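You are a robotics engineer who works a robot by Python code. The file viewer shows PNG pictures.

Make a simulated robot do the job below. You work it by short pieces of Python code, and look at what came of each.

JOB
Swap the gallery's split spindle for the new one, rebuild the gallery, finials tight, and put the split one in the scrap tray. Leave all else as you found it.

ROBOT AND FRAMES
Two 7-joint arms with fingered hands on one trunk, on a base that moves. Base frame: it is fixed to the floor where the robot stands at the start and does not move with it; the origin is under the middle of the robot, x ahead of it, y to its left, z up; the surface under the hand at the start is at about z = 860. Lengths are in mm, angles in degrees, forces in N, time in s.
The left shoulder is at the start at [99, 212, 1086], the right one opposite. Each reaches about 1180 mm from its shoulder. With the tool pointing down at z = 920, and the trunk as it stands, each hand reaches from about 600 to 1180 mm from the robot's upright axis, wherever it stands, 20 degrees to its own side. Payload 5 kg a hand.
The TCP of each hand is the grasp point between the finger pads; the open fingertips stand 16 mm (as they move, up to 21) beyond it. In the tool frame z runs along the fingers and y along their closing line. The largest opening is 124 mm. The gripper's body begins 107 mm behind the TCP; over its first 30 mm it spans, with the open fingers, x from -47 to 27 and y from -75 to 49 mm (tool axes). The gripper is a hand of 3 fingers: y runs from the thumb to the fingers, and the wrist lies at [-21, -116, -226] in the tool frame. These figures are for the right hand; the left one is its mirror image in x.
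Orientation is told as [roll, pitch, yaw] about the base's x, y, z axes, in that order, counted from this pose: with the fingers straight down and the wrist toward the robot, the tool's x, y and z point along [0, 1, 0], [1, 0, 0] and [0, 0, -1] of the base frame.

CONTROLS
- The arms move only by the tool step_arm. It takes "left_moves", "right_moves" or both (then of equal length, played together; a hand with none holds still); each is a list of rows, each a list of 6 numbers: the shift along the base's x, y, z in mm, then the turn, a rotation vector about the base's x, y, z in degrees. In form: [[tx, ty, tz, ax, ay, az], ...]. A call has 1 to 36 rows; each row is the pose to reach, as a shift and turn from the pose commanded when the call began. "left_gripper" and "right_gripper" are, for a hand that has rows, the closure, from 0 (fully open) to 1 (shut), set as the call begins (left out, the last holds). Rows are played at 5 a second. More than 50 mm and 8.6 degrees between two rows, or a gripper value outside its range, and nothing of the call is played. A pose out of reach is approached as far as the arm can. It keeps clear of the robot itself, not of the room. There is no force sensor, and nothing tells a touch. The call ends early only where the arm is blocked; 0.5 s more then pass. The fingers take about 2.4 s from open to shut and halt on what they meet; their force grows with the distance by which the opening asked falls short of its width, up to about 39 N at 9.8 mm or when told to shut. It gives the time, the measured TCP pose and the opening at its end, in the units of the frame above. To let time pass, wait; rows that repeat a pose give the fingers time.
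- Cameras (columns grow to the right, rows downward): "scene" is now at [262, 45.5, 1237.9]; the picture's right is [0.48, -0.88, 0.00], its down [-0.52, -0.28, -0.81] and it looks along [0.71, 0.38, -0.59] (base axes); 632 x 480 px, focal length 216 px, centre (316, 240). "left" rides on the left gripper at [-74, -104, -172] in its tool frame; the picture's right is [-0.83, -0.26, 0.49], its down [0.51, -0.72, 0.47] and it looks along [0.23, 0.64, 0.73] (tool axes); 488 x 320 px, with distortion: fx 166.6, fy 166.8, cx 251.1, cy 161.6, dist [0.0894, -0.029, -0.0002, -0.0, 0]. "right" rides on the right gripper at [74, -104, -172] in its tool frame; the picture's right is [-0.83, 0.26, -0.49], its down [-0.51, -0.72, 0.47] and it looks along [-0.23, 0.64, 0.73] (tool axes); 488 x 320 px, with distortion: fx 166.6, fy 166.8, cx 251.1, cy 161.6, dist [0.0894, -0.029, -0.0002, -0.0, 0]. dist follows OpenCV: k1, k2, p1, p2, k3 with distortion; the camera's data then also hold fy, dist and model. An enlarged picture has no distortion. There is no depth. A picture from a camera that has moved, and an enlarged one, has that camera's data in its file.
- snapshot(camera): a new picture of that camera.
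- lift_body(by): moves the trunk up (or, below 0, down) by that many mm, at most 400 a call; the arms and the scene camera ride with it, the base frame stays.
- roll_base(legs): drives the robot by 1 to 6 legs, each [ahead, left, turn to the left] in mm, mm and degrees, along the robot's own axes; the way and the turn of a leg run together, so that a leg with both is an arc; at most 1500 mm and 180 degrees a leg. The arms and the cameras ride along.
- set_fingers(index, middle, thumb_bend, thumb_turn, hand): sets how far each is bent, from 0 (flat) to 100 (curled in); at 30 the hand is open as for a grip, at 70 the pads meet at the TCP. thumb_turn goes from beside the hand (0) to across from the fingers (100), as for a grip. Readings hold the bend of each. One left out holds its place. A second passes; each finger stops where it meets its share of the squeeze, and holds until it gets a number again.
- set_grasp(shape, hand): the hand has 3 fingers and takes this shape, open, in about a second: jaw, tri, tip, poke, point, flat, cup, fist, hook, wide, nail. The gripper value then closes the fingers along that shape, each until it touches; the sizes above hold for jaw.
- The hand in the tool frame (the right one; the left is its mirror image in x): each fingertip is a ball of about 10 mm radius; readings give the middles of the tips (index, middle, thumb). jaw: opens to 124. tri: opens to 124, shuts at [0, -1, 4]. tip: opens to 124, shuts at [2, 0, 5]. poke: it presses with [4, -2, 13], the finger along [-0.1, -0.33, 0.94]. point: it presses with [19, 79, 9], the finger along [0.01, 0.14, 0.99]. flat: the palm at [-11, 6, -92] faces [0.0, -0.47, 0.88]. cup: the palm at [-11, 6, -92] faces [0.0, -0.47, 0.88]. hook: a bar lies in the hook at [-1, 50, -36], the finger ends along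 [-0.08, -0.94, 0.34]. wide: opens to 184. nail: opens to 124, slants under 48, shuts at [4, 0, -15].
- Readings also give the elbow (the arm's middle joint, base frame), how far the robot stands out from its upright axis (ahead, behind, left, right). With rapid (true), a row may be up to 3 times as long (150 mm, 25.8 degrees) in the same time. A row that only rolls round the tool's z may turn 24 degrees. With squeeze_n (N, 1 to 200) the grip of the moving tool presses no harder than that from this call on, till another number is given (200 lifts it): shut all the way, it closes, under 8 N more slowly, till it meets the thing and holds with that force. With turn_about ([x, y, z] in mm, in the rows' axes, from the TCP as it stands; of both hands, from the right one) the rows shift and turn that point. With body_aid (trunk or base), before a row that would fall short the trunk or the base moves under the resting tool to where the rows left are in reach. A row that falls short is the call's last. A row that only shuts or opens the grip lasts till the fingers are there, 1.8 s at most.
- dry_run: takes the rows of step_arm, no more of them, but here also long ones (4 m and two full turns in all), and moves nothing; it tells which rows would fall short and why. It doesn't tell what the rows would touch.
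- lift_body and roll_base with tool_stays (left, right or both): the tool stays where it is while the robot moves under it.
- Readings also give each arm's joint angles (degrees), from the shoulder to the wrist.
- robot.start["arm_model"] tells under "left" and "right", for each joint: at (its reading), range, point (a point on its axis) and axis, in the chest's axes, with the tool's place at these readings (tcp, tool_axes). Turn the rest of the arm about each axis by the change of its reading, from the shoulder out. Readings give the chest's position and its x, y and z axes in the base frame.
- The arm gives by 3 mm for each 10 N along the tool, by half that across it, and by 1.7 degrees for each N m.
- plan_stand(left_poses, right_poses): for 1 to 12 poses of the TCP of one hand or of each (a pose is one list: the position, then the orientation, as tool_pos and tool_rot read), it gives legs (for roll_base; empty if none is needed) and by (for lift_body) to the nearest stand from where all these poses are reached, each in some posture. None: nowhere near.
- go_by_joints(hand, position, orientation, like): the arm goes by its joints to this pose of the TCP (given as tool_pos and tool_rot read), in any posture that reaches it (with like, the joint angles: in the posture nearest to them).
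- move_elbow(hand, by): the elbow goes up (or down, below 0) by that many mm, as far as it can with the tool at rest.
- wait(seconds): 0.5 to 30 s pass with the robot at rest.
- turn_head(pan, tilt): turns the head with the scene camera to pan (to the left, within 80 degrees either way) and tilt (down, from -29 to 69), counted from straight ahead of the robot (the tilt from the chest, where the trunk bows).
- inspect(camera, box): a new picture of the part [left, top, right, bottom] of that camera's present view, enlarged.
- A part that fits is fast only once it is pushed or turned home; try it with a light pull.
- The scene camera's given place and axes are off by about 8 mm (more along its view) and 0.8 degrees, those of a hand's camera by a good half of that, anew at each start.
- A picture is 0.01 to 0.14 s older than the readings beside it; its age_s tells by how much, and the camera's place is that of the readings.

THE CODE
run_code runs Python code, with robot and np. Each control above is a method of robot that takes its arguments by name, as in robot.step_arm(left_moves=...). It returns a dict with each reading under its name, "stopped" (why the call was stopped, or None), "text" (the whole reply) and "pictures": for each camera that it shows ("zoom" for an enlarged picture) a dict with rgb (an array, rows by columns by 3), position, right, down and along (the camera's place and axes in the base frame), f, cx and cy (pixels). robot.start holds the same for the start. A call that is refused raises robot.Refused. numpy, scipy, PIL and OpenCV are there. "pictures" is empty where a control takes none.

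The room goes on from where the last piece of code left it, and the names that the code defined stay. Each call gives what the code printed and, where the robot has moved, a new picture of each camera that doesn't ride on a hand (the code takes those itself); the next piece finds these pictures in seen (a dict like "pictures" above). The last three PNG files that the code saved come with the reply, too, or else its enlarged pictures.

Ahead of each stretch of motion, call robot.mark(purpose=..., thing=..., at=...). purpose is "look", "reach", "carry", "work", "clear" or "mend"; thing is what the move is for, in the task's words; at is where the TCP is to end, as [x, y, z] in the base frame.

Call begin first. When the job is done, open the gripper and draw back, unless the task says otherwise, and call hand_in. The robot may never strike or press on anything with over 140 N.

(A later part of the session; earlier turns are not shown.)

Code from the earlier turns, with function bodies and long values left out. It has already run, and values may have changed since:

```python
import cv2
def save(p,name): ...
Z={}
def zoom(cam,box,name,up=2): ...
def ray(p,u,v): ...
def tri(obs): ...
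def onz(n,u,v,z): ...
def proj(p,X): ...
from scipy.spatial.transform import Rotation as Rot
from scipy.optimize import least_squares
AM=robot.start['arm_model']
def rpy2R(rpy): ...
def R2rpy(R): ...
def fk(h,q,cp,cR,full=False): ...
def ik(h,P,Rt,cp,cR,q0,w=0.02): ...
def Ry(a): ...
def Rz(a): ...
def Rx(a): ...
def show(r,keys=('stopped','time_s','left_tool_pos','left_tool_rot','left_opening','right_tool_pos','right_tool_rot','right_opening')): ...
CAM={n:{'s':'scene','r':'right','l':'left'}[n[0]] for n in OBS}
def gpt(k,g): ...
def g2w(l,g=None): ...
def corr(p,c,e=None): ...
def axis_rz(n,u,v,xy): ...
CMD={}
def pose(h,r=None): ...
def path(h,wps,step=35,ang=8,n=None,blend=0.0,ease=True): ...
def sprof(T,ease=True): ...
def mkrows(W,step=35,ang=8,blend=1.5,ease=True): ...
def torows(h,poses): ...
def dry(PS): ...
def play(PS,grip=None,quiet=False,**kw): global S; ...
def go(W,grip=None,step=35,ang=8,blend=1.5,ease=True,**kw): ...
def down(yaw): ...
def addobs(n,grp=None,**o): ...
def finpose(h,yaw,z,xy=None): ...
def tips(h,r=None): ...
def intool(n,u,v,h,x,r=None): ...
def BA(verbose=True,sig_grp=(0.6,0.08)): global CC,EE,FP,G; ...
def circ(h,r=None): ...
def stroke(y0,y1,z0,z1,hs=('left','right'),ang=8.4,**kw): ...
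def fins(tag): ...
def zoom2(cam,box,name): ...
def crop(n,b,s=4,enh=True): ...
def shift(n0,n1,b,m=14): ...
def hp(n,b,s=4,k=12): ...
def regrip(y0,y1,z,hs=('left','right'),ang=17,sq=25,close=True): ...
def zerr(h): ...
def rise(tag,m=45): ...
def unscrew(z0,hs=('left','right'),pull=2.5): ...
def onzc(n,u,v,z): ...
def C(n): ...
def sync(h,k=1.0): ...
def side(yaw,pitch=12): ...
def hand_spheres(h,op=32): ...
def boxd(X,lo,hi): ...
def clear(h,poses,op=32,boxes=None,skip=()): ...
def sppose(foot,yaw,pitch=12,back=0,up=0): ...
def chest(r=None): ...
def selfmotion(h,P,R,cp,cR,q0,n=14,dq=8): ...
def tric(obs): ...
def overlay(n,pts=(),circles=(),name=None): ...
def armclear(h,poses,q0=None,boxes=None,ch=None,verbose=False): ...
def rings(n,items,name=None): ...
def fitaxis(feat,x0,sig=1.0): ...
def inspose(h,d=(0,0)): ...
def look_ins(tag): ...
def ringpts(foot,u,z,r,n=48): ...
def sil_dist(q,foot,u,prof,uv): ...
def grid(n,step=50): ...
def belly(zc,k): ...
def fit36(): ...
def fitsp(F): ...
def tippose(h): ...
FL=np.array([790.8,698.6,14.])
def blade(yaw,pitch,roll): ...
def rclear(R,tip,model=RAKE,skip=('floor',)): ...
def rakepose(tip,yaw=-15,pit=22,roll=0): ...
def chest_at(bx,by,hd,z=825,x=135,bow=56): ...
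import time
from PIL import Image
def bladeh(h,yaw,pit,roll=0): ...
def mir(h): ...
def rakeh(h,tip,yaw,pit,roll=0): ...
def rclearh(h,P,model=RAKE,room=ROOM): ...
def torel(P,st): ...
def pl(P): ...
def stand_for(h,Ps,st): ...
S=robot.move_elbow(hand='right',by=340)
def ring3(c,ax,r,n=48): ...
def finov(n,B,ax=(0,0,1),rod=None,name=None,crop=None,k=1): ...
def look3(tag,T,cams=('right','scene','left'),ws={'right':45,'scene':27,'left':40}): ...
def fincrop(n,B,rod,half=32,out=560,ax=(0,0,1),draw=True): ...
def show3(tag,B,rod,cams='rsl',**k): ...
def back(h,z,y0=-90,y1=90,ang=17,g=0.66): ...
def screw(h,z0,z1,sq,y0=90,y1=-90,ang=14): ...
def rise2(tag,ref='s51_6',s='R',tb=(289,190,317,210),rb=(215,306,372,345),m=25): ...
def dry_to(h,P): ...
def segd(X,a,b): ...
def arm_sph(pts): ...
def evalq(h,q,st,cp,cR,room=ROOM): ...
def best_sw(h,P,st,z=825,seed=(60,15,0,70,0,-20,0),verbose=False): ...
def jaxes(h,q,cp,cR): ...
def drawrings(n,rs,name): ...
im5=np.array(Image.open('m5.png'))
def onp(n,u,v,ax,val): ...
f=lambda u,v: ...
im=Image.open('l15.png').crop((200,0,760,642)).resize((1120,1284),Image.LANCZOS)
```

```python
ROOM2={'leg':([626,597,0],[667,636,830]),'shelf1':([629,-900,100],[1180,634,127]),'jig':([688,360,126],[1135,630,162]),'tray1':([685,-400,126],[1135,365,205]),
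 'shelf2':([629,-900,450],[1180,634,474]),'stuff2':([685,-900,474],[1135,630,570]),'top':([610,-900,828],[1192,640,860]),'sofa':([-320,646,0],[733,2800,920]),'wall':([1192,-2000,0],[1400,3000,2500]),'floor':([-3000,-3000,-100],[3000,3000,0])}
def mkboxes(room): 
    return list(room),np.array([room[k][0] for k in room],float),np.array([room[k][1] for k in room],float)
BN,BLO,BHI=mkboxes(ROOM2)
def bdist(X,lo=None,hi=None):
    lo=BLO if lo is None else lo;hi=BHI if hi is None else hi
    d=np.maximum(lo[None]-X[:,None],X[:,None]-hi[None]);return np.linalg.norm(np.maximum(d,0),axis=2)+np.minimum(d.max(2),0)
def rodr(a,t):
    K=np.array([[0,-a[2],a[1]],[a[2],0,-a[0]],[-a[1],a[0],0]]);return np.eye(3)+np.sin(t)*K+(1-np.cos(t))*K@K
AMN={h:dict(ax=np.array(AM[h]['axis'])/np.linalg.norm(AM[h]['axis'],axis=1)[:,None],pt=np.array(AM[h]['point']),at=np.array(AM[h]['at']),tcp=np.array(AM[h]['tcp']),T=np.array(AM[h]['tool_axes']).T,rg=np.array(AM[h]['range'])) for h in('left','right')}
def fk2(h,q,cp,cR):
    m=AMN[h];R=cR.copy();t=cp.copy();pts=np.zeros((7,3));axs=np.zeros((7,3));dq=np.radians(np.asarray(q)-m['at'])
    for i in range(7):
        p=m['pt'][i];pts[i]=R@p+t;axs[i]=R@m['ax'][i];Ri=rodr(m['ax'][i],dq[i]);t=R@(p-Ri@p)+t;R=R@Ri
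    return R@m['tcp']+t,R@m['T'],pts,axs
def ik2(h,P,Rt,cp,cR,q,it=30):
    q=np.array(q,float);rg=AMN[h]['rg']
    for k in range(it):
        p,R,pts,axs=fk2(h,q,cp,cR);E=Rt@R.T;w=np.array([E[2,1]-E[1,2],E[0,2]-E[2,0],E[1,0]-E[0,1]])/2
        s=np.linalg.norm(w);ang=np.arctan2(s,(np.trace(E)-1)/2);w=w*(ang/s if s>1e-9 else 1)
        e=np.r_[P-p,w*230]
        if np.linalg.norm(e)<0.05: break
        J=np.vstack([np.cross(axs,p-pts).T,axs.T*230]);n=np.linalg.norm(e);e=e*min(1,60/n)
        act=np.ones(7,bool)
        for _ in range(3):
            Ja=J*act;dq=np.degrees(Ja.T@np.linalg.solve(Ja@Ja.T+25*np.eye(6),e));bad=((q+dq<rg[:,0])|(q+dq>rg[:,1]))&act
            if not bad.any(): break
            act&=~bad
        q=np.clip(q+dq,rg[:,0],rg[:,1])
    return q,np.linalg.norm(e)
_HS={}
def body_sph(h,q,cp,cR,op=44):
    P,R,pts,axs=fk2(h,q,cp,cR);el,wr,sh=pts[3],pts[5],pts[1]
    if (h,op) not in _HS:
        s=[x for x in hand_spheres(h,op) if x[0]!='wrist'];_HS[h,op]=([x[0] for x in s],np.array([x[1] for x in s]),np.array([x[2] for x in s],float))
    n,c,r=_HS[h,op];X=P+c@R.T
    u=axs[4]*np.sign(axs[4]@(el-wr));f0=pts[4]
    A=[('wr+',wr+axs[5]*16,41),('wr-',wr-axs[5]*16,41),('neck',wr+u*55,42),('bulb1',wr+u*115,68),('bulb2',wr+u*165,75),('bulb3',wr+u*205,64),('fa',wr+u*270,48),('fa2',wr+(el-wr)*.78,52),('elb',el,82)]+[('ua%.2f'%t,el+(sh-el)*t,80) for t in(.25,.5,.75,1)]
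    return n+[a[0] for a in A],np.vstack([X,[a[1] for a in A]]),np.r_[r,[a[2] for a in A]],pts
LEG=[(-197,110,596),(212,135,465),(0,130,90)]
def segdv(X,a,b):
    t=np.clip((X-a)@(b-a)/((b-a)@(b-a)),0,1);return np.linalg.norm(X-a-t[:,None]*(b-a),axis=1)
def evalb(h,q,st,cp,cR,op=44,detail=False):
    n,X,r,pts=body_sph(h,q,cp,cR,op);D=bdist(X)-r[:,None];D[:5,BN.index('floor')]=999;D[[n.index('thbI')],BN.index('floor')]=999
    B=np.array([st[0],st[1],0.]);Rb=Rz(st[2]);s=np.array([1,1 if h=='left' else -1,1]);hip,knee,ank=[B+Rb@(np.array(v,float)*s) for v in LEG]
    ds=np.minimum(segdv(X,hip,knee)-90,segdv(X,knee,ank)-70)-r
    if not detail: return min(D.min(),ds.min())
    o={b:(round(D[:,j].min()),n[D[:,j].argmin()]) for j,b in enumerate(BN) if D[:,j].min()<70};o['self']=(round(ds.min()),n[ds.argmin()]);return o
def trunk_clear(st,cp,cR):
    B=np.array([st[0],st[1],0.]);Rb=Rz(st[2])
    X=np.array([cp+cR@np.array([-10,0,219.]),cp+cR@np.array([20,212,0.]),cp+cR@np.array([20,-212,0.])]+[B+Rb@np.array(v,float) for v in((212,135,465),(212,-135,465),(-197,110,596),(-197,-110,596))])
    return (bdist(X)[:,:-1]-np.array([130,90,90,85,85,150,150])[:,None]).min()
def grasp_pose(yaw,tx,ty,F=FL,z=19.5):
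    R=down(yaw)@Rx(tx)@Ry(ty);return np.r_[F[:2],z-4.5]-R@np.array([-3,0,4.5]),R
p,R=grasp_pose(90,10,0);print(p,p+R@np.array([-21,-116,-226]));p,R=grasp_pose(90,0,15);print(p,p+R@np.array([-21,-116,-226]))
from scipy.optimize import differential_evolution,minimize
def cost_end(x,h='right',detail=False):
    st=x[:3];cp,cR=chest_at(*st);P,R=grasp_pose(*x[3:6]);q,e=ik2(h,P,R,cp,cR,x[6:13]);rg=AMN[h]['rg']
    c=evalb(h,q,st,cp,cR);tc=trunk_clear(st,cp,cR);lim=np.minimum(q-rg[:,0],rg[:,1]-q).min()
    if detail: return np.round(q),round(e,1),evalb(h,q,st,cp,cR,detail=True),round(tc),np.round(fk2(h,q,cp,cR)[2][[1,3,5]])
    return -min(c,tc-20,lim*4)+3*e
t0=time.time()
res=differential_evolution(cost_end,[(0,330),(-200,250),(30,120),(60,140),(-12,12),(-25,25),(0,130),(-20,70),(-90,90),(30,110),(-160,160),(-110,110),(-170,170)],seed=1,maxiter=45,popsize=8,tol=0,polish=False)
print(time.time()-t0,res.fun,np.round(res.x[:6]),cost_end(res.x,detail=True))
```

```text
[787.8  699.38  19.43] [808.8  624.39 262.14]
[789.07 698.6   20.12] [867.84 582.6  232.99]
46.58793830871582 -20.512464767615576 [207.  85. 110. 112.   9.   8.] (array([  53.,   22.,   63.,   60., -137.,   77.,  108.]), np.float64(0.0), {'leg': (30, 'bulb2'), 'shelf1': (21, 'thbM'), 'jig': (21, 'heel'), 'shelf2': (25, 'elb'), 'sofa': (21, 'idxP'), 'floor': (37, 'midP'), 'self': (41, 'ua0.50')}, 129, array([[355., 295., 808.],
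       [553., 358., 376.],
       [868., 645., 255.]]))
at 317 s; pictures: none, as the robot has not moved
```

```python
def hand_from(W,az,pit,roll,h='right'):
    # j7 axis at azimuth az, pitched down pit; roll 0 = palm down, roll>0 lifts the camera side
    j=np.array([0,0.6,0.8]);v=np.array([0,0.8,-0.6]);x=np.array([1.,0,0])
    T=np.c_[j,x,v]  # tool-frame columns: forward, left, up
    R=Rz(az)@Ry(pit)@Rx(roll if h=='right' else -roll)@T.T
    return np.array(W,float)-R@(np.array([-21,-116,-226.])*mir(h)),R
print(np.linalg.det(hand_from([0,0,0],0,0,0)[1]),np.round(R2rpy(hand_from([0,0,0],0,53.13,0)[1]),1))
FLR=BN.index('floor')
def clr_vec(h,q,st,cp,cR,op=44):
    n,X,r,pts=body_sph(h,q,cp,cR,op);D=bdist(X)-r[:,None];D[:5,FLR]=999;D[7,FLR]=999
    B=np.array([st[0],st[1],0.]);Rb=Rz(st[2]);s=np.array([1,1 if h=='left' else -1,1]);hip,knee,ank=[B+Rb@(np.array(v,float)*s) for v in LEG]
    ds=np.minimum(segdv(X,hip,knee)-90,segdv(X,knee,ank)-70)-r
    return D.min(1),ds,X,r
CHP=dict(z=825,x=135,bow=56)
def traj_res(x,K,M=35,fixst=None,sub=3):
    st=x[:3] if fixst is None else fixst;g=x[3:6];Q=x[6:].reshape(K+1,7);cp,cR=chest_at(*st,**CHP);rg=AMN['right']['rg'];out=[]
    P,R=grasp_pose(*g)
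    p,Rq,_,_=fk2('right',Q[-1],cp,cR);out+=[3*(p-P),12*np.degrees(Rot.from_matrix(Rq@R.T).as_rotvec())]
    p,Rq,_,_=fk2('right',Q[-2],cp,cR);out+=[1*(p[:2]-P[:2]-[0,6]),[1*(p[2]-P[2]-45)],2*np.degrees(Rot.from_matrix(Rq@R.T).as_rotvec())]
    for k in range(K):
        for s in (np.arange(sub)/sub if k<K-1 else (0,1)):
            q=Q[k]+(Q[k+1]-Q[k])*s;d,ds,X,r=clr_vec('right',q,st,cp,cR)
            out+=[np.maximum(M-d,0)**1.5/4,np.maximum(M-5-ds,0)**1.5/5]
            if k==0 and s==0: out+=[np.maximum(X[:,0]+r-585,0)]
    out+=[np.maximum(12-(Q-rg[:,0]),0).ravel()*3,np.maximum(12-(rg[:,1]-Q),0).ravel()*3,(np.diff(Q,axis=0)*[.25,.25,.15,.2,.08,.1,.08]).ravel(),[max(60-trunk_clear(st,cp,cR),0)],np.maximum(np.abs(g[1:])-[9,20],0)*20]
    if fixst is not None: out+=[x[:3]-fixst]
    return np.concatenate(out)
def traj_show(x,K):
    st=x[:3];Q=x[6:].reshape(K+1,7);cp,cR=chest_at(*st,**CHP);print('stand',np.round(st),'grasp',np.round(x[3:6]),'trunk',round(trunk_clear(st,cp,cR)))
    for k in range(K+1):
        for s in((0,.5) if k<K-1 else (0,)):
            q=Q[k]+(Q[min(k+1,K)]-Q[k])*s;P,R,pts,_=fk2('right',q,cp,cR);o=evalb('right',q,st,cp,cR,detail=True)
            print(k+s,np.round(q).astype(int),'tcp',np.round(P).astype(int),'wr',np.round(pts[5]).astype(int),'el',np.round(pts[3]).astype(int),{b:v for b,v in o.items() if v[0]<45})
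def init_traj(st,g=(105,8,5)):
    cp,cR=chest_at(*st,**CHP);P,R=grasp_pose(*g)
    Ps=[hand_from([380,340,330],40,5,40),hand_from([560,400,320],35,5,40),hand_from([720,480,320],45,5,40),hand_from([830,590,320],70,15,20),hand_from([850,630,320],95,40,0),(P+[0,6,45],R),(P,R)]
    q=np.array([55,25,50,60,40,-70,-70.]);Q=[]
    for p,R_ in Ps[::-1]:
        q,e=ik2('right',p,R_,cp,cR,q,it=80);Q.append(q)
    return np.r_[st,g,np.array(Q[::-1]).ravel()]
K=6;x0=init_traj((130,130,85));traj_show(x0,K)
t0=time.time();traj_res(x0,K);print(time.time()-t0)
sol=least_squares(traj_res,x0,args=(K,),max_nfev=30,x_scale=np.r_[5,5,1,np.ones(len(x0)-3)],diff_step=None);print(time.time()-t0,sol.cost);traj_show(sol.x,K)
```

```text
1.0 [ 0. -0.  0.]
stand [130. 130.  85.] grasp [105.   8.   5.] trunk 79
0 [ 11 -21  17 125  65  21 -24] tcp [542 533 289] wr [380 340 330] el [164 -21 467] {'self': (-140, 'ua0.25')}
0.5 [ 21 -17  27 121  88  16 -44] tcp [638 555 268] wr [468 372 316] el [207  28 413] {'leg': (22, 'idx'), 'self': (-139, 'ua0.25')}
1 [ 30 -13  37 116 111  11 -64] tcp [738 578 279] wr [560 400 320] el [251  88 372] {'leg': (32, 'thbI'), 'self': (-119, 'ua0.25')}
1.5 [ 52 -14  58 108  87 -13 -54] tcp [834 637 324] wr [667 445 330] el [269 249 336] {'leg': (33, 'cam'), 'shelf2': (41, 'kn1'), 'self': (-143, 'elb')}
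2 [ 73 -14  78  99  63 -38 -45] tcp [864 686 279] wr [720 480 320] el [285 411 359] {'leg': (8, 'cam'), 'self': (-123, 'ua0.25')}
2.5 [ 73  -5  71  89  60 -43 -51] tcp [874 768 255] wr [779 540 318] el [356 413 355] {'leg': (19, 'bulb1'), 'sofa': (-5, 'cam'), 'self': (-85, 'ua0.25')}
3 [ 74   3  63  78  56 -49 -58] tcp [877 821 223] wr [830 590 320] el [427 411 360] {'leg': (-4, 'bulb2'), 'sofa': (-5, 'cam'), 'self': (-37, 'ua0.25')}
3.5 [ 71   8  55  75  51 -57 -63] tcp [842 823 179] wr [843 613 324] el [464 388 360] {'leg': (0, 'bulb2'), 'sofa': (-8, 'cam'), 'self': (-14, 'ua0.25')}
4 [ 68  13  46  71  46 -65 -69] tcp [815 792 126] wr [850 630 320] el [499 363 364] {'leg': (10, 'bulb2'), 'sofa': (-3, 'cam'), 'self': (10, 'ua0.25')}
4.5 [ 66  15  42  70  41 -71 -66] tcp [798 753  93] wr [850 633 311] el [513 350 366] {'leg': (16, 'bulb2'), 'sofa': (6, 'cam'), 'self': (21, 'ua0.25')}
5 [ 65  18  38  68  36 -77 -64] tcp [788 705  65] wr [849 634 301] el [527 337 368] {'leg': (23, 'bulb2'), 'shelf1': (23, 'thbI'), 'jig': (26, 'thbM'), 'sofa': (19, 'cam'), 'self': (27, 'ua0.50')}
6 [ 65  18  39  61  37 -72 -68] tcp [788 699  20] wr [849 628 256] el [529 344 370] {'leg': (25, 'bulb2'), 'shelf1': (17, 'thbB'), 'jig': (13, 'heel'), 'sofa': (24, 'idxP'), 'floor': (39, 'midP'), 'self': (29, 'ua0.50')}
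0.021967172622680664
13.267013788223267 39104.04293505139
stand [-71. 135.  86.] grasp [91.  3. -3.] trunk 74
0 [-46 -19 -71 108  52  23 -26] tcp [-551  208  558] wr [-404   59  702] el [ -63 -155  887] {}
0.5 [-31   6 -23  89  29  46   7] tcp [-49 -87 137] wr [ -12 -237  339] el [ 154 -208  749] {'self': (35, 'bulb3')}
1 [-16  30  26  70   7  69  40] tcp [605 136 179] wr [626 -95 284] el [ 380 -123  651] {'shelf1': (29, 'thb'), 'shelf2': (20, 'bulb2')}
1.5 [ 38  15  50 106   3   6  31] tcp [760 640 499] wr [613 438 451] el [296 139 370] {'leg': (23, 'thbB'), 'shelf2': (-37, 'heel'), 'stuff2': (-47, 'palm'), 'sofa': (10, 'thb'), 'self': (11, 'ua0.50')}
2 [ 92   1  75 143   0 -57  23] tcp [715 496 761] wr [479 401 742] el [207 551 426] {'top': (5, 'kn1'), 'sofa': (13, 'elb'), 'self': (22, 'ua0.25')}
2.5 [ 81   9  77  98  49 -59 -37] tcp [798 717 463] wr [695 489 509] el [270 463 387] {'leg': (-3, 'cam'), 'shelf2': (-26, 'bulb1'), 'stuff2': (-74, 'palm2'), 'sofa': (5, 'thbB'), 'self': (11, 'ua0.25')}
3 [ 70  17  79  53  97 -61 -97] tcp [798 693 196] wr [730 448 204] el [329 368 375] {'shelf1': (22, 'wr+'), 'jig': (-13, 'wr+'), 'tray1': (27, 'bulb1'), 'sofa': (29, 'thbM'), 'self': (33, 'ua0.50')}
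3.5 [ 68  22  71  54  84 -64 -86] tcp [796 707 203] wr [780 462 268] el [368 353 390] {'jig': (31, 'thbI'), 'tray1': (43, 'bulb1'), 'sofa': (37, 'thbM')}
4 [ 66  28  63  56  70 -67 -76] tcp [801 698 199] wr [817 482 331] el [405 338 408] {'jig': (29, 'thbI'), 'shelf2': (29, 'bulb2')}
4.5 [ 68  33  48  46  67 -61 -76] tcp [786 735 140] wr [815 554 316] el [438 354 435] {'leg': (28, 'cam'), 'jig': (34, 'thbM'), 'shelf2': (27, 'bulb2'), 'sofa': (36, 'thbB')}
5 [ 70  38  33  36  64 -55 -77] tcp [793 717  80] wr [814 587 297] el [467 367 463] {'leg': (24, 'bulb1'), 'shelf1': (21, 'thbM'), 'jig': (18, 'thbB'), 'shelf2': (27, 'bulb3'), 'sofa': (30, 'cam')}
6 [ 73  42  13  26  75 -46 -76] tcp [790 704  32] wr [802 600 263] el [484 384 484] {'leg': (12, 'bulb1'), 'shelf1': (11, 'thbB'), 'jig': (7, 'palm2'), 'shelf2': (22, 'fa'), 'sofa': (22, 'camarm')}
at 317 s; pictures: none, as the robot has not moved
```

```python
zoom('right',[0,0,488,320],'r56')
for n in('m3',): print(n in Z, Z[n]['position'],Z[n]['along'])
Image.open('m3.png').save('a.png')
q=robot.start['pictures'];Image.fromarray(np.hstack([q['left']['rgb'],q['right']['rgb']])).resize((1952,640),Image.LANCZOS).save('b.png')
```

```text
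r56 (321, 488, 3) {'position': array([1001. ,  356.1, 1271.1]), 'right': array([-0.83, -0.26,  0.49]), 'down': array([-0.51,  0.72, -0.47]), 'along': array([-0.23, -0.64, -0.73]), 'f': np.float64(161.9), 'cx': np.float64(258.1), 'cy': np.float64(163.0), 'age_s': np.float64(0.042), 'up': np.int64(2)}
True [ 984.2  493.8 1226.5] [-0.23  0.64 -0.73]
at 317 s; pictures: r56.png, a.png, b.png
```

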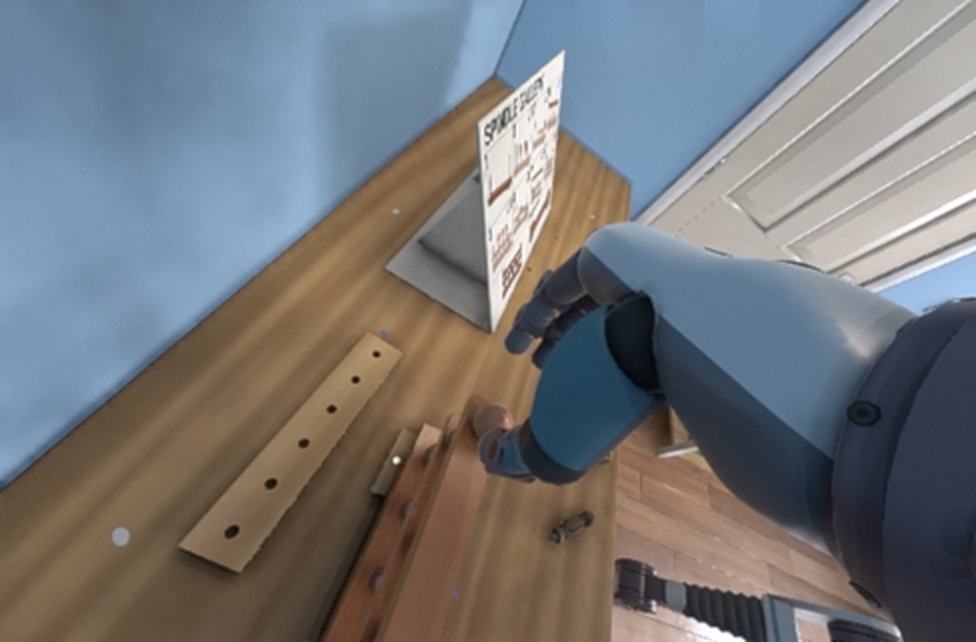

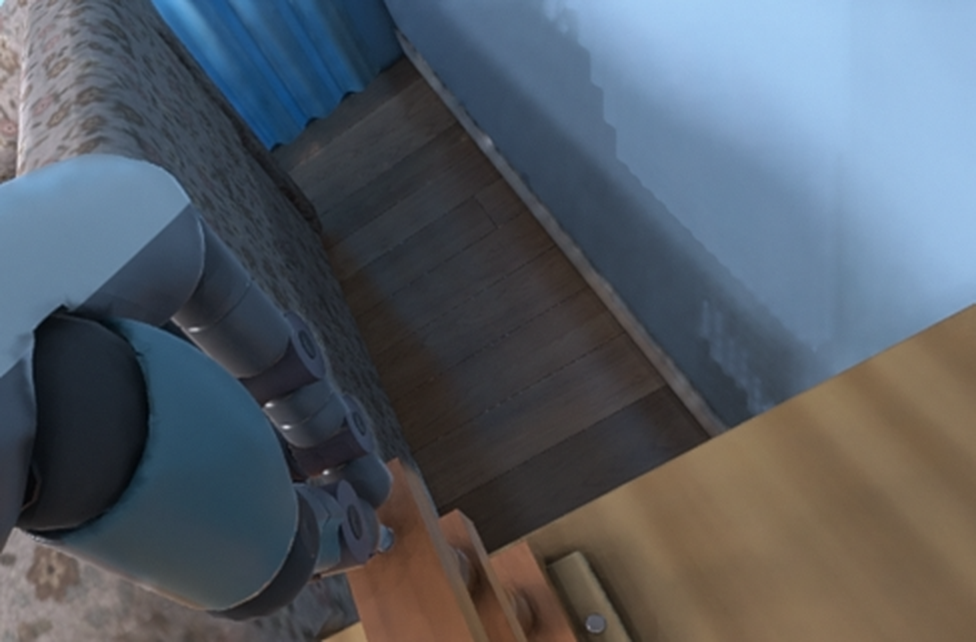

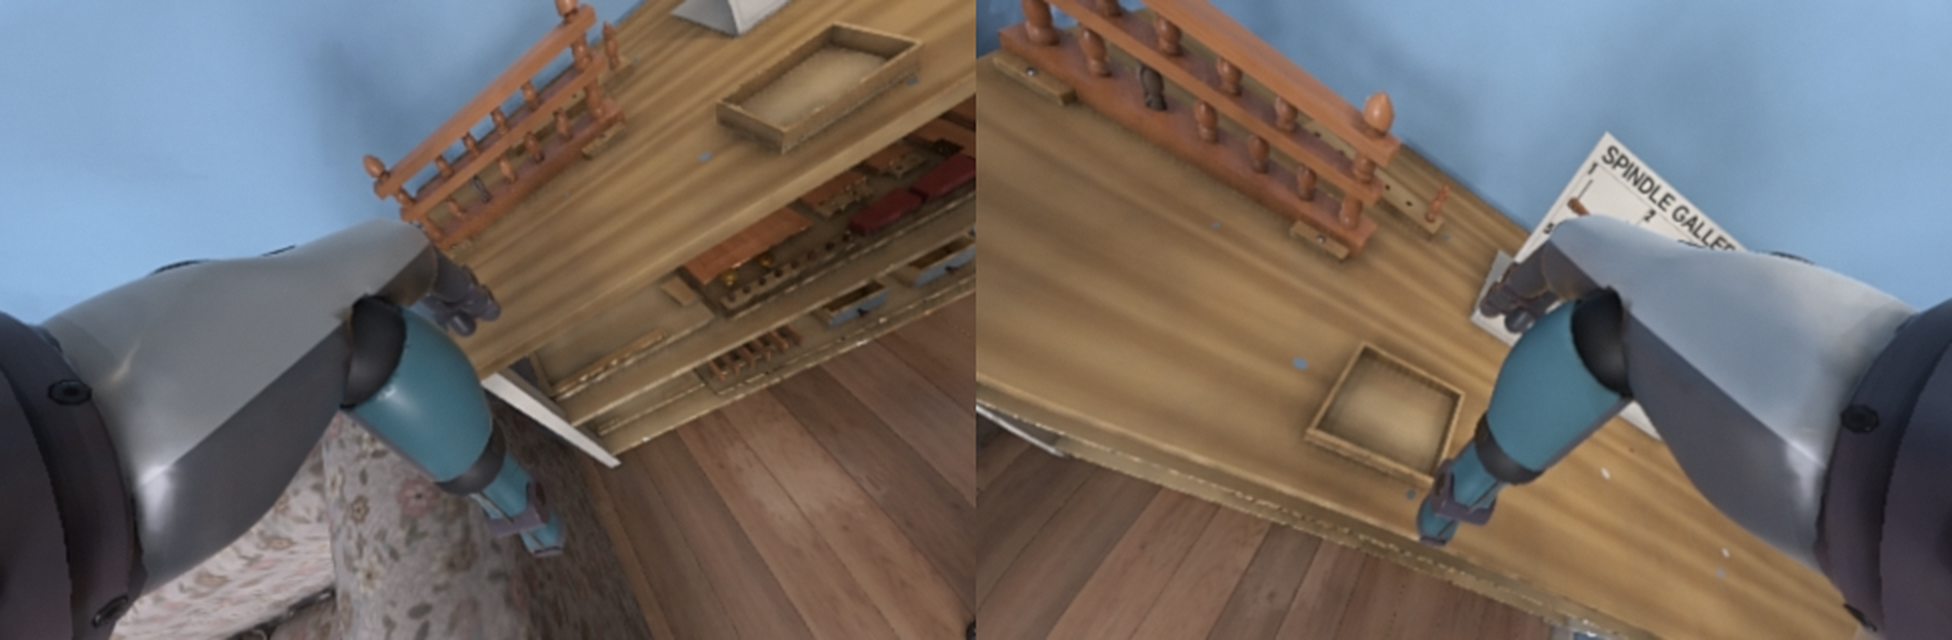

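```python
def ik_el(h,P,Rt,el,cp,cR,q0,w=0.15):
    rg=AMN[h]['rg']
    def f(q):
        p,R,pts,_=fk2(h,q,cp,cR);return np.r_[p-P,np.degrees(Rot.from_matrix(R@Rt.T).as_rotvec())*4,w*(pts[3]-el),0.005*(q-q0)]
    s=least_squares(f,np.clip(q0,rg[:,0]+2.1,rg[:,1]-2.1),bounds=(rg[:,0]+2,rg[:,1]-2),max_nfev=80);return s.x,np.linalg.norm(s.fun[:6])
def init_traj(st,g=(105,8,5),roll=-30):
    cp,cR=chest_at(*st,**CHP);P,R=grasp_pose(*g)
    Ps=[(hand_from([340,350,330],30,5,roll),(230,-70,440)),(hand_from([480,400,320],25,5,roll),(340,-20,420)),(hand_from([620,450,320],25,5,roll),(440,60,400)),(hand_from([750,510,320],40,5,roll),(500,170,380)),(hand_from([850,590,320],65,10,roll/2),(530,290,380)),(hand_from([860,630,320],90,35,0),(540,330,380)),((P+[0,6,45],R),(540,340,380)),((P,R),(540,340,380))]
    q=np.array([75,25,30,60,40,-70,-70.]);Q=[]
    for (p,R_),el in Ps[::-1]:
        q,e=ik_el('right',p,R_,np.array(el,float),cp,cR,q);Q.append(q)
    return np.r_[st,g,np.array(Q[::-1]).ravel()]
K=7;x0=init_traj((80,190,65));traj_show(x0,K)
def opt(x0,K,B=14,n=3,nfev=14,**kw):
    x=x0.copy()
    for i in range(n):
        b=np.r_[40,40,8,10,4,8,np.full(len(x)-6,B)]
        s=least_squares(traj_res,x,args=(K,),kwargs=kw,bounds=(x-b,x+b),max_nfev=nfev,x_scale=b);x=s.x;print('cost',round(s.cost))
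    return x
x1=opt(x0,K);traj_show(x1,K)
```

```text
stand [ 80. 190.  65.] grasp [105.   8.   5.] trunk 48
0 [ 11   5  -9 125 -97 -45  70] tcp [554 470 261] wr [341 350 330] el [232 -64 446] {'self': (-83, 'bulb1')}
0.5 [ 17   9  -5 121 -87 -46  67] tcp [625 485 249] wr [407 373 319] el [288 -42 418] {'self': (-33, 'bulb2')}
1 [ 23  14  -1 118 -77 -48  63] tcp [704 500 251] wr [481 399 320] el [346 -16 398] {'self': (-4, 'ua0.50')}
1.5 [ 29  18   1 112 -71 -45  61] tcp [770 528 244] wr [548 425 314] el [395  16 385] {'leg': (42, 'kn1'), 'self': (9, 'ua0.50')}
2 [ 36  22   4 107 -65 -43  60] tcp [844 551 251] wr [621 450 320] el [444  48 380] {'leg': (43, 'cam'), 'self': (24, 'ua0.50')}
2.5 [ 43  22   6  99 -60 -30  54] tcp [894 610 243] wr [687 482 316] el [469  99 368] {'leg': (14, 'cam'), 'self': (25, 'ua0.50')}
3 [ 51  22   9  90 -55 -17  48] tcp [940 666 251] wr [751 510 320] el [495 151 364] {'leg': (40, 'cam'), 'sofa': (35, 'cam'), 'self': (27, 'ua0.50')}
3.5 [ 60  20  13  80  14 -19 -19] tcp [950 712 185] wr [806 549 318] el [513 220 364] {'jig': (35, 'thbI'), 'sofa': (17, 'cam'), 'self': (25, 'ua0.50')}
4 [ 69  18  16  70  82 -22 -87] tcp [942 810 230] wr [851 590 320] el [531 289 374] {'shelf2': (40, 'fa2'), 'sofa': (27, 'cam'), 'self': (27, 'ua0.25')}
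4.5 [ 72  17  16  67  70 -37 -76] tcp [889 825 187] wr [856 610 319] el [535 310 380] {'shelf2': (35, 'fa2'), 'sofa': (14, 'cam'), 'self': (27, 'ua0.25')}
5 [ 74  16  16  63  58 -53 -65] tcp [839 810 141] wr [860 630 320] el [540 331 387] {'leg': (35, 'bulb2'), 'shelf2': (27, 'elb'), 'sofa': (6, 'cam'), 'self': (29, 'ua0.25')}
5.5 [ 74  16  16  62  48 -63 -65] tcp [810 763  97] wr [855 632 310] el [537 333 385] {'leg': (30, 'bulb2'), 'shelf2': (30, 'elb'), 'sofa': (6, 'cam'), 'self': (27, 'ua0.25')}
6 [ 74  16  15  62  38 -74 -64] tcp [788 705  65] wr [850 634 301] el [534 335 384] {'leg': (26, 'bulb2'), 'shelf1': (23, 'thbI'), 'jig': (26, 'thbM'), 'shelf2': (34, 'elb'), 'sofa': (19, 'cam'), 'self': (24, 'ua0.25')}
7 [ 75  16  14  54  39 -69 -68] tcp [788 698  20] wr [849 628 257] el [539 341 388] {'leg': (28, 'bulb2'), 'shelf1': (17, 'thbB'), 'jig': (13, 'heel'), 'shelf2': (27, 'elb'), 'sofa': (24, 'idxP'), 'floor': (39, 'midP'), 'self': (28, 'ua0.25')}
cost 667
cost 474
cost 438
stand [145. 153.  84.] grasp [108.   9.  13.] trunk 57
0 [  3  18  -3 123 -78 -35  77] tcp [554 506 181] wr [443 316 309] el [480 -80 504] {'self': (29, 'ua0.50')}
0.5 [  5  19   3 121 -77 -37  72] tcp [629 515 200] wr [487 335 311] el [490 -68 494] {'leg': (37, 'midP'), 'shelf1': (44, 'thb'), 'self': (31, 'ua0.50')}
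1 [  7  19   8 120 -76 -39  66] tcp [702 518 227] wr [532 352 317] el [500 -57 486] {'leg': (35, 'idxP'), 'jig': (36, 'thb'), 'self': (34, 'ua0.50')}
1.5 [ 14  20  13 115 -70 -35  55] tcp [772 548 224] wr [591 393 311] el [508 -19 454] {'leg': (28, 'kn1'), 'jig': (35, 'thb'), 'shelf2': (39, 'elb'), 'self': (29, 'ua0.50')}
2 [ 20  20  18 110 -63 -31  44] tcp [841 575 231] wr [649 430 313] el [516  23 427] {'jig': (44, 'thb'), 'shelf2': (33, 'elb'), 'sofa': (43, 'kn1'), 'self': (27, 'ua0.50')}
2.5 [ 29  20  22 104 -44 -26  28] tcp [885 629 221] wr [704 482 322] el [528  82 398] {'jig': (33, 'thb'), 'shelf2': (32, 'elb'), 'sofa': (43, 'palm'), 'self': (25, 'ua0.50')}
3 [ 37  20  26  98 -24 -20  12] tcp [924 691 235] wr [757 529 339] el [540 145 378] {'leg': (38, 'cam'), 'shelf2': (32, 'elb'), 'sofa': (38, 'cam'), 'self': (26, 'ua0.50')}
3.5 [ 43  20  30  93  10 -26 -19] tcp [938 699 195] wr [799 544 342] el [545 182 371] {'jig': (33, 'thb'), 'shelf2': (33, 'elb'), 'sofa': (34, 'cam'), 'self': (26, 'ua0.50')}
4 [ 48  20  34  87  44 -32 -50] tcp [922 737 186] wr [837 557 345] el [550 220 367] {'shelf2': (33, 'elb'), 'sofa': (37, 'cam'), 'self': (27, 'ua0.50')}
4.5 [ 52  20  35  82  46 -44 -56] tcp [900 740 142] wr [853 577 332] el [551 254 364] {'shelf2': (34, 'elb'), 'sofa': (36, 'cam'), 'self': (27, 'ua0.50')}
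5 [ 57  19  36  77  49 -55 -63] tcp [866 746 112] wr [865 599 320] el [552 289 364] {'shelf2': (34, 'elb'), 'sofa': (35, 'cam'), 'self': (28, 'ua0.50')}
5.5 [ 62  18  38  71  43 -69 -64] tcp [834 728  80] wr [877 621 307] el [550 328 366] {'shelf1': (38, 'thbM'), 'jig': (37, 'thbB'), 'shelf2': (33, 'elb'), 'sofa': (36, 'cam'), 'self': (28, 'ua0.50')}
6 [ 67  17  40  65  38 -83 -65] tcp [792 709  65] wr [883 646 294] el [548 366 372] {'leg': (33, 'bulb2'), 'shelf1': (28, 'thbI'), 'jig': (32, 'thbM'), 'shelf2': (31, 'elb'), 'sofa': (29, 'bulb1'), 'self': (29, 'ua0.50')}
7 [ 68  18  40  58  36 -79 -69] tcp [790 701  21] wr [881 647 253] el [551 378 376] {'leg': (29, 'bulb2'), 'shelf1': (24, 'thbM'), 'jig': (21, 'heel'), 'shelf2': (26, 'elb'), 'sofa': (25, 'bulb1'), 'floor': (36, 'midP'), 'self': (32, 'ua0.50')}
at 317 s; pictures: none, as the robot has not moved
```

```python
XT=x1.copy();ST=np.array([145,153,84.]);QT=XT[6:].reshape(K+1,7)
def chest_z(st,z): 
    return chest_at(*st,z=z,x=39+(1303-z)*(96/478),bow=21.7+(1303-z)*(34.3/478))
def sim_lift(h,q,st,z0,z1,n=12):
    cp,cR=chest_z(st,z0);P,R,_,_=fk2(h,q,cp,cR);out=[]
    for z in np.linspace(z0,z1,n+1)[1:]:
        cp,cR=chest_z(st,z);q,e=ik2(h,P+[0,0,z-z0],R,cp,cR,q);out.append((z,q,e,cp,cR))
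    return out
o=sim_lift('right',QT[0],ST,825,1303)
for z,q,e,cp,cR in o[1::2]:
    P,R,pts,_=fk2('right',q,cp,cR);n,X,r,_=body_sph('right',q,cp,cR);print(round(z),np.round(q),round(e,1),np.round(P),np.round(pts[3]),round((bdist(X)-r[:,None]).min()))
QH=o[-1][1]
# left arm parking
cp,cR=chest();ql=np.array(S['left_joint angles']);CMD['left']=pose('left')
for tgt,yw in(((430,950,1150),20),((430,950,1150),45),((500,900,1150),20)):
    PS=mkrows({'left':[(np.array(tgt,float),down(yw))]});q=ql.copy()
    for P,R in PS['left']: q,e=ik2('left',P,R,cp,cR,q)
    print(tgt,yw,len(PS['left']),np.round(q),round(e,1),np.round(fk2('left',q,cp,cR)[2][3]))
    for z,q2,e,c2,R2 in sim_lift('left',q,ST,1303,825)[3::4]:
        P,R,pts,_=fk2('left',q2,c2,R2);n,X,r,_=body_sph('left',q2,c2,R2);print('   ',round(z),np.round(q2),round(e,1),np.round(P),np.round(pts[3]),round((bdist(X)-r[:,None]).min()))
```

```text
905 [ -1.  18.  -3. 122. -75. -35.  75.] 0.0 [552. 509. 261.] [483. -82. 574.] 72
984 [ -4.  19.  -3. 122. -73. -36.  73.] 0.0 [552. 509. 340.] [485. -85. 645.] 71
1064 [ -8.  19.  -4. 121. -71. -36.  71.] 0.0 [552. 509. 420.] [488. -89. 717.] 48
1144 [-12.  19.  -4. 120. -69. -37.  69.] 0.0 [552. 509. 500.] [490. -92. 788.] 44
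1223 [-16.  20.  -5. 120. -67. -37.  68.] 0.0 [552. 509. 579.] [493. -94. 861.] 35
1303 [-19.  20.  -5. 119. -66. -38.  66.] 0.0 [552. 509. 659.] [496. -96. 933.] 54
(430, 950, 1150) 20 19 [-31.  49.  87. 135.  76. -91.  20.] 0.0 [ -48.  925. 1120.]
    1144 [-26.  46.  92. 136.  80. -88.  18.] 0.0 [-442.  525.  989.] [-449.   36.  974.] 153
    984 [-21.  42.  97. 137.  83. -84.  16.] 0.0 [-442.  525.  830.] [-428.   24.  834.] 132
    825 [-15.  37. 101. 137.  87. -80.  13.] 0.0 [-442.  525.  670.] [-402.   13.  698.] 132
(430, 950, 1150) 45 19 [ -30.   52.   84.  140.   63. -101.   47.] 0.0 [ -30.  938. 1128.]
    1144 [-25.  48.  91. 141.  66. -98.  45.] 0.0 [-442.  525.  989.] [-461.   55.  979.] 165
    984 [-20.  44.  96. 142.  69. -94.  44.] 0.0 [-442.  525.  830.] [-440.   42.  836.] 147
    825 [-14.  39. 101. 143.  73. -90.  42.] 0.0 [-442.  525.  670.] [-414.   28.  697.] 134
(500, 900, 1150) 20 16 [-30.  58.  79. 137.  72. -89.  32.] 0.0 [  10.  966. 1153.]
    1144 [-25.  55.  86. 139.  75. -87.  31.] 0.0 [-385.  590.  989.] [-488.  101. 1001.] 84
    984 [-20.  51.  92. 140.  78. -85.  30.] 0.0 [-385.  590.  830.] [-473.   90.  854.] 54
    825 [-14.  47.  97. 142.  81. -81.  27.] 0.0 [-385.  590.  670.] [-452.   77.  712.] 53
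at 317 s; pictures: none, as the robot has not moved
```

```python
ROOM3=dict(ROOM2);ROOM3.update({'gal':([880,220,860],[945,630,1070]),'sheet':([900,-420,860],[1070,45,1130]),'tray':([655,15,860],[775,290,895])})
BN,BLO,BHI=mkboxes(ROOM3);FLR=BN.index('floor')
def minclr(h,q,cp,cR,op=56):
    n,X,r,pts=body_sph(h,q,cp,cR,op);D=bdist(X)-r[:,None];i,j=np.unravel_index(D.argmin(),D.shape);return round(D.min()),n[i],BN[j]
def simrows(h,Ps,q,cp,cR,every=3,op=56):
    for i,(P,R) in enumerate(Ps):
        q,e=ik2(h,P,R,cp,cR,q)
        if every and (i%every==every-1 or i==len(Ps)-1): print(i,np.round(q).astype(int),round(e,1),'tcp',np.round(P).astype(int),'el',np.round(fk2(h,q,cp,cR)[2][3]).astype(int),minclr(h,q,cp,cR,op))
    return q
cp,cR=chest();CMD['right']=pose('right');qr=np.array(S['right_joint angles'])
c2,R2=chest_z(ST,1303);PH=fk2('right',QH,c2,R2)[:2];print(PH[0],R2rpy(PH[1]))
for tgt,Rr in(((660,-60,1120),down(-50)@Rx(-15)),((620,-130,1100),down(-40)@Rx(-25))):
    PSa=mkrows({'right':[(np.array([880,220,1140.]),down(-80)),(np.array(tgt,float),Rr)]})
    q=simrows('right',PSa['right'],qr,cp,cR,every=5)
    print('after turn, by joints')
    for s in np.linspace(0,1,9):
        qq=q+(QH-q)*s;P,R,pts,_=fk2('right',qq,c2,R2);print('  ',np.round(P),np.round(pts[3]),minclr('right',qq,c2,R2))
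    print('after turn, by rows')
    sv=CMD['right'];CMD['right']=fk2('right',q,c2,R2)[:2]
    PSb=mkrows({'right':[PH]});CMD['right']=sv;simrows('right',PSb['right'],q,c2,R2)
```

```text
[551.85 508.96 659.13] [-25.28 -29.74  80.42]
4 [ 140   29 -120  104   85 -101  141] 0.0 tcp [ 834  162 1136] el [ 565  -88 1488] (75, 'thb', 'gal')
9 [ 149   49 -130  130   67 -100  133] 0.0 tcp [ 729   27 1126] el [ 453 -227 1484] (134, 'idxD', 'sheet')
13 [ 158   68 -140  143   50 -100  119] 0.0 tcp [ 660  -60 1120] el [ 331 -320 1424] (198, 'idxD', 'sheet')
after turn, by joints
   [ 586.  652. 1118.] [ 811.  299. 1423.] (175, 'thb', 'sofa')
   [ 497.  731. 1085.] [ 793.  380. 1382.] (139, 'thb', 'sofa')
   [ 382.  779. 1045.] [ 768.  442. 1297.] (97, 'thb', 'sofa')
   [ 275.  799. 1015.] [ 737.  465. 1182.] (64, 'thb', 'sofa')
   [214. 806. 993.] [ 698.  433. 1057.] (39, 'thb', 'sofa')
   [221. 807. 955.] [653. 347. 949.] (-3, 'elb', 'tray')
   [295. 782. 876.] [602. 215. 881.] (-82, 'thb', 'sofa')
   [414. 692. 763.] [549.  59. 873.] (-89, 'idx', 'sofa')
   [552. 509. 659.] [496. -96. 933.] (54, 'elb', 'top')
after turn, by rows
2 [ 138   70 -131  144   36 -103  116] 17.2 tcp [ 581  630 1047] el [ 820  318 1356] (103, 'thb', 'sofa')
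5 [ 111   71 -124  144   12 -105  115] 21.7 tcp [574 600 952] el [ 820  326 1274] (20, 'idx', 'sofa')
8 [  99   69 -133  142  -11 -104  117] 0.0 tcp [567 571 857] el [ 815  330 1228] (7, 'mid', 'top')
11 [  89   61 -139  132  -23 -106  121] 0.0 tcp [559 541 762] el [ 789  369 1173] (22, 'midP', 'top')
14 [  80   52 -143  121  -30 -108  123] 0.0 tcp [553 513 672] el [ 751  396 1109] (-10, 'bulb2', 'top')
15 [  79   51 -143  119  -30 -108  124] 0.0 tcp [552 509 659] el [ 745  399 1099] (-17, 'bulb2', 'top')
4 [ 140   28 -120  103   85 -101  141] 0.0 tcp [ 839  165 1134] el [ 568  -82 1488] (68, 'thb', 'gal')
9 [ 149   46 -131  129   64 -100  136] 0.0 tcp [ 742   34 1119] el [ 469 -212 1488] (121, 'idx', 'sheet')
14 [ 137   80 -120  142   36 -101  103] 34.6 tcp [ 644  -97 1104] el [ 285 -350 1330] (187, 'idxD', 'sheet')
16 [ 129   90 -110  142   33  -93   92] 50.8 tcp [ 620 -130 1100] el [ 210 -362 1295] (198, 'idxD', 'sheet')
after turn, by joints
   [ 672.  640. 1096.] [ 841.  174. 1294.] (135, 'elb', 'sheet')
   [ 619.  718. 1087.] [ 838.  247. 1288.] (136, 'thb', 'sofa')
   [ 535.  778. 1056.] [ 822.  309. 1238.] (96, 'elb', 'gal')
   [ 449.  810. 1017.] [ 794.  340. 1154.] (38, 'elb', 'gal')
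   [388. 817. 974.] [ 753.  326. 1056.] (16, 'thb', 'sofa')
   [372. 803. 920.] [701. 265. 965.] (-39, 'thb', 'sofa')
   [402. 760. 846.] [638. 162. 905.] (-99, 'thb', 'sofa')
   [468. 668. 751.] [569.  34. 891.] (-66, 'idx', 'sofa')
   [552. 509. 659.] [496. -96. 933.] (54, 'elb', 'top')
after turn, by rows
2 [ 120   89 -116  144   19  -90   96] 7.0 tcp [ 652  618 1023] el [ 841  180 1286] (88, 'thb', 'sofa')
5 [ 101   84 -119  144   -4  -91  104] 3.4 tcp [625 589 926] el [ 840  212 1264] (14, 'idx', 'sofa')
8 [  90   75 -128  138  -21  -96  111] 0.0 tcp [599 560 829] el [ 828  271 1220] (-24, 'mid', 'top')
11 [  80   64 -133  128  -31 -102  116] 0.0 tcp [572 531 732] el [ 796  331 1151] (24, 'midP', 'top')
14 [  73   55 -135  119  -35 -105  119] 0.0 tcp [552 509 659] el [ 761  359 1091] (-23, 'bulb2', 'top')
at 317 s; pictures: none, as the robot has not moved
```

```python
ST0=np.array(S['robot x, y, heading'])
def base_path(s,st0=ST0,st1=ST):
    th=np.radians(st1[2]-st0[2]);d=(Rz(-st0[2])@np.r_[st1[:2]-st0[:2],0])[:2]
    def V(t): return np.array([[np.sin(t),-(1-np.cos(t))],[1-np.cos(t),np.sin(t)]])/t if abs(t)>1e-9 else np.eye(2)
    u=np.linalg.solve(V(th),d)
    if s is None: return [float(u[0]),float(u[1]),float(np.degrees(th))]
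    p=st0[:2]+(Rz(st0[2])@np.r_[V(th*s)@u*s,0])[:2];return np.r_[p,st0[2]+np.degrees(th)*s]
print(base_path(None))
def hop_res(h,qa,qb,cp,cR,M=70,n=8,op=56):
    out=[];Pa=fk2(h,qa,cp,cR)[0];Pb=fk2(h,qb,cp,cR)[0];L=0;Pp=Pa
    for s in np.linspace(0,1,n+1)[1:]:
        q=qa+(qb-qa)*s;nm,X,r,pts=body_sph(h,q,cp,cR,op);d=(bdist(X)-r[:,None]).min(1);P=fk2(h,q,cp,cR)[0]
        ds=segdv(X[:-3],cp+cR@np.array([0,0,230.]),cp+cR@np.array([0,0,-450.]))-r[:-3]-170
        out+=[np.maximum(M-d,0),np.maximum(30-ds,0),[max(segd(P,Pa,Pb)-150,0),max(min(Pa[2],Pb[2])-25-P[2],0),0.12*np.linalg.norm(P-Pp)]];Pp=P
    return np.concatenate(out+[(qb-qa)*0.12])
def mres(qm,QH=QH):
    out=[hop_res('right',qr,qm,cp,cR),hop_res('right',qm,QH,c2,R2,M=54)]
    for s in(.2,.4,.6,.8,1):
        c,R=chest_z(base_path(s),1303);nm,X,r,pts=body_sph('right',qm,c,R,56);out+=[np.maximum(90-(bdist(X)-r[:,None]).min(1),0)]
    return np.concatenate(out)
rg=AMN['right']['rg'];best=[]
for sd in([45,25,-40,130,0,-70,100],[20,30,-10,135,-40,-30,80],[60,50,-60,135,20,-60,100],[20,60,-40,135,0,-60,90]):
    s=least_squares(mres,np.array(sd,float),bounds=(rg[:,0]+5,rg[:,1]-5),max_nfev=40);print(np.round(s.x),round(s.cost));best.append((s.cost,s.x))
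QM=min(best,key=lambda o:o[0])[1]
for qa,qb,c,R in((qr,QM,cp,cR),(QM,QH,c2,R2)):
    for s in np.linspace(0,1,9):
        qq=qa+(qb-qa)*s;P,Rr,pts,_=fk2('right',qq,c,R);print('  ',np.round(P),np.round(R2rpy(Rr)),np.round(pts[3]),minclr('right',qq,c,R))
    print()
```

```text
[-108.05322267230312, -163.85202534741003, 84.3]
[  25.   -7.  -46.  139.  -58. -110.   32.] 173465
[  34.    9.   -7.  125. -159. -110.  153.] 38153
[  73.   18.  -21.  139. -110. -110. -167.] 56606
[ -14.   50.   15.  139.  138. -110. -116.] 36707
   [ 928.  252. 1101.] [  0.   0. -90.] [ 629.   40. 1435.] (16, 'mid', 'gal')
   [771. 345. 983.] [-30.  30. -63.] [ 642.    6. 1298.] (10, 'palm', 'gal')
   [637. 375. 965.] [-23.  68. -26.] [ 613.  -31. 1166.] (49, 'midP', 'top')
   [550. 346. 976.] [71. 58. 84.] [ 545.  -69. 1053.] (48, 'midP', 'top')
   [489. 285. 974.] [72. 20. 99.] [ 447. -108.  971.] (52, 'bulb2', 'tray')
   [432. 219. 960.] [ 59. -14. 103.] [ 332. -147.  927.] (56, 'bulb1', 'tray')
   [371. 162. 951.] [ 34. -39. 115.] [ 214. -185.  925.] (82, 'wr+', 'tray')
   [311. 121. 964.] [ -6. -48. 143.] [ 109. -221.  962.] (144, 'wr+', 'top')
   [ 255.   97. 1002.] [-44. -38. 171.] [  28. -253. 1029.] (221, 'wr+', 'top')

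   [ 389.  265. 1001.] [ -44.  -38. -105.] [ 714.    4. 1028.] (52, 'elb', 'tray')
   [395. 300. 892.] [  -5.  -30. -148.] [ 692.  -11. 1010.] (36, 'elb', 'tray')
   [424. 332. 797.] [  13.   -9. -178.] [667. -26. 994.] (22, 'bulb2', 'tray')
   [466. 361. 719.] [ 13.  12. 155.] [641. -40. 979.] (7, 'bulb2', 'tray')
   [515. 388. 664.] [ -0.  22. 125.] [614. -53. 967.] (-3, 'bulb2', 'top')
   [560. 417. 634.] [-16.  17.  98.] [586. -65. 956.] (-8, 'bulb2', 'top')
   [590. 449. 629.] [-25.   2.  83.] [557. -77. 946.] (9, 'bulb2', 'top')
   [590. 481. 642.] [-27. -15.  78.] [527. -87. 939.] (33, 'elb', 'top')
   [552. 509. 659.] [-25. -30.  80.] [496. -96. 933.] (54, 'elb', 'top')
at 317 s; pictures: none, as the robot has not moved
```

```python
for tgt,Rr,el in(((740,60,1150),down(-15)@Rx(25),(380,-150,950)),((700,-60,1150),down(-20)@Rx(30),(300,-200,900)),((760,-20,1200),down(-20)@Rx(35),(330,-150,900))):
    qm,e=ik_el('right',np.array(tgt,float),Rr,np.array(el,float),cp,cR,np.array([55,25,-45,125,15,-85,60.]),w=0.05);print(np.round(qm),round(e,1),np.round(Rr[:,2],2))
    for s in np.linspace(0,1,7)[1:]:
        qq=qr+(qm-qr)*s;P,R_,pts,_=fk2('right',qq,cp,cR);print('  ',np.round(P),np.round(pts[3]),minclr('right',qq,cp,cR))
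    print(' sweep',[minclr('right',qm,*chest_z(base_path(s),1303)) for s in(.25,.5,.75,1)])
    for s in np.linspace(0,1,7):
        qq=qm+(QH-qm)*s;P,R_,pts,_=fk2('right',qq,c2,R2);print('  ',np.round(P),np.round(pts[3]),minclr('right',qq,c2,R2))
```

```text
[  88.   53.  -46.  114.   74. -113.   63.] 1.4 [-0.41  0.11 -0.91]
   [ 882.  270. 1074.] [ 630.  -12. 1382.] (-19, 'idx', 'gal')
   [ 845.  267. 1073.] [ 619.  -65. 1331.] (-6, 'idxD', 'gal')
   [ 816.  242. 1086.] [ 595. -116. 1284.] (17, 'idxD', 'gal')
   [ 793.  195. 1105.] [ 561. -165. 1244.] (56, 'idxD', 'gal')
   [ 769.  132. 1127.] [ 516. -211. 1214.] (65, 'midP', 'sheet')
   [ 740.   60. 1149.] [ 465. -253. 1196.] (82, 'midP', 'sheet')
 sweep [(73, 'midD', 'gal'), (87, 'elb', 'sheet'), (73, 'elb', 'gal'), (92, 'elb', 'gal')]
   [ 475.  744. 1148.] [ 758.  438. 1195.] (92, 'elb', 'gal')
   [ 453.  810. 1030.] [ 727.  422. 1091.] (72, 'elb', 'gal')
   [451. 838. 923.] [690. 366. 995.] (-16, 'mid', 'sofa')
   [470. 819. 830.] [647. 275. 920.] (-110, 'thb', 'sofa')
   [503. 753. 753.] [599. 158. 880.] (-153, 'idx', 'sofa')
   [534. 646. 696.] [548.  29. 883.] (-46, 'idx', 'sofa')
   [552. 509. 659.] [496. -96. 933.] (54, 'elb', 'top')
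[  79.   65.  -36.  112.   80. -113.   57.] 1.7 [-0.47  0.17 -0.87]
   [ 880.  258. 1069.] [ 627.  -28. 1371.] (-15, 'idx', 'gal')
   [ 843.  237. 1066.] [ 606.  -95. 1311.] (10, 'idx', 'gal')
   [ 814.  188. 1078.] [ 567. -158. 1260.] (57, 'idx', 'gal')
   [ 784.  115. 1096.] [ 513. -217. 1222.] (39, 'kn1', 'sheet')
   [ 747.   28. 1119.] [ 447. -268. 1202.] (77, 'kn1', 'sheet')
   [ 700.  -60. 1149.] [ 377. -309. 1204.] (122, 'midP', 'sheet')
 sweep [(71, 'midP', 'sheet'), (61, 'midD', 'gal'), (70, 'elb', 'sheet'), (70, 'elb', 'gal')]
   [ 590.  692. 1147.] [ 805.  345. 1202.] (70, 'elb', 'gal')
   [ 573.  767. 1020.] [ 775.  348. 1112.] (31, 'elb', 'gal')
   [562. 800. 907.] [ 734.  313. 1020.] (-32, 'mid', 'sofa')
   [558. 787. 813.] [684. 240. 944.] (-120, 'thb', 'sofa')
   [561. 729. 741.] [626. 138. 898.] (-129, 'idx', 'sofa')
   [562. 633. 691.] [563.  21. 893.] (-33, 'idx', 'sofa')
   [552. 509. 659.] [496. -96. 933.] (54, 'elb', 'top')
[ 102.   59.  -58.  100.   87. -113.   58.] 1.9 [-0.54  0.2  -0.82]
   [ 897.  244. 1093.] [ 624.  -20. 1399.] (5, 'idx', 'gal')
   [ 871.  220. 1103.] [ 609.  -79. 1363.] (21, 'idx', 'gal')
   [ 847.  180. 1122.] [ 583. -135. 1331.] (53, 'midP', 'sheet')
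   [ 824.  123. 1146.] [ 546. -188. 1303.] (21, 'midP', 'sheet')
   [ 795.   55. 1172.] [ 501. -236. 1281.] (46, 'midP', 'sheet')
   [ 760.  -20. 1199.] [ 448. -278. 1268.] (86, 'midP', 'sheet')
 sweep [(98, 'idx', 'gal'), (97, 'midD', 'gal'), (130, 'elb', 'gal'), (138, 'elb', 'gal')]
   [ 556.  756. 1197.] [ 781.  419. 1267.] (138, 'elb', 'gal')
   [ 525.  831. 1044.] [ 751.  432. 1158.] (74, 'elb', 'gal')
   [499. 861. 911.] [ 713.  397. 1044.] (-30, 'mid', 'sofa')
   [488. 843. 806.] [666. 313. 947.] (-132, 'thb', 'sofa')
   [501. 773. 729.] [613. 190. 887.] (-174, 'idx', 'sofa')
   [527. 658. 680.] [555.  46. 880.] (-58, 'idx', 'sofa')
   [552. 509. 659.] [496. -96. 933.] (54, 'elb', 'top')
at 317 s; pictures: none, as the robot has not moved
```

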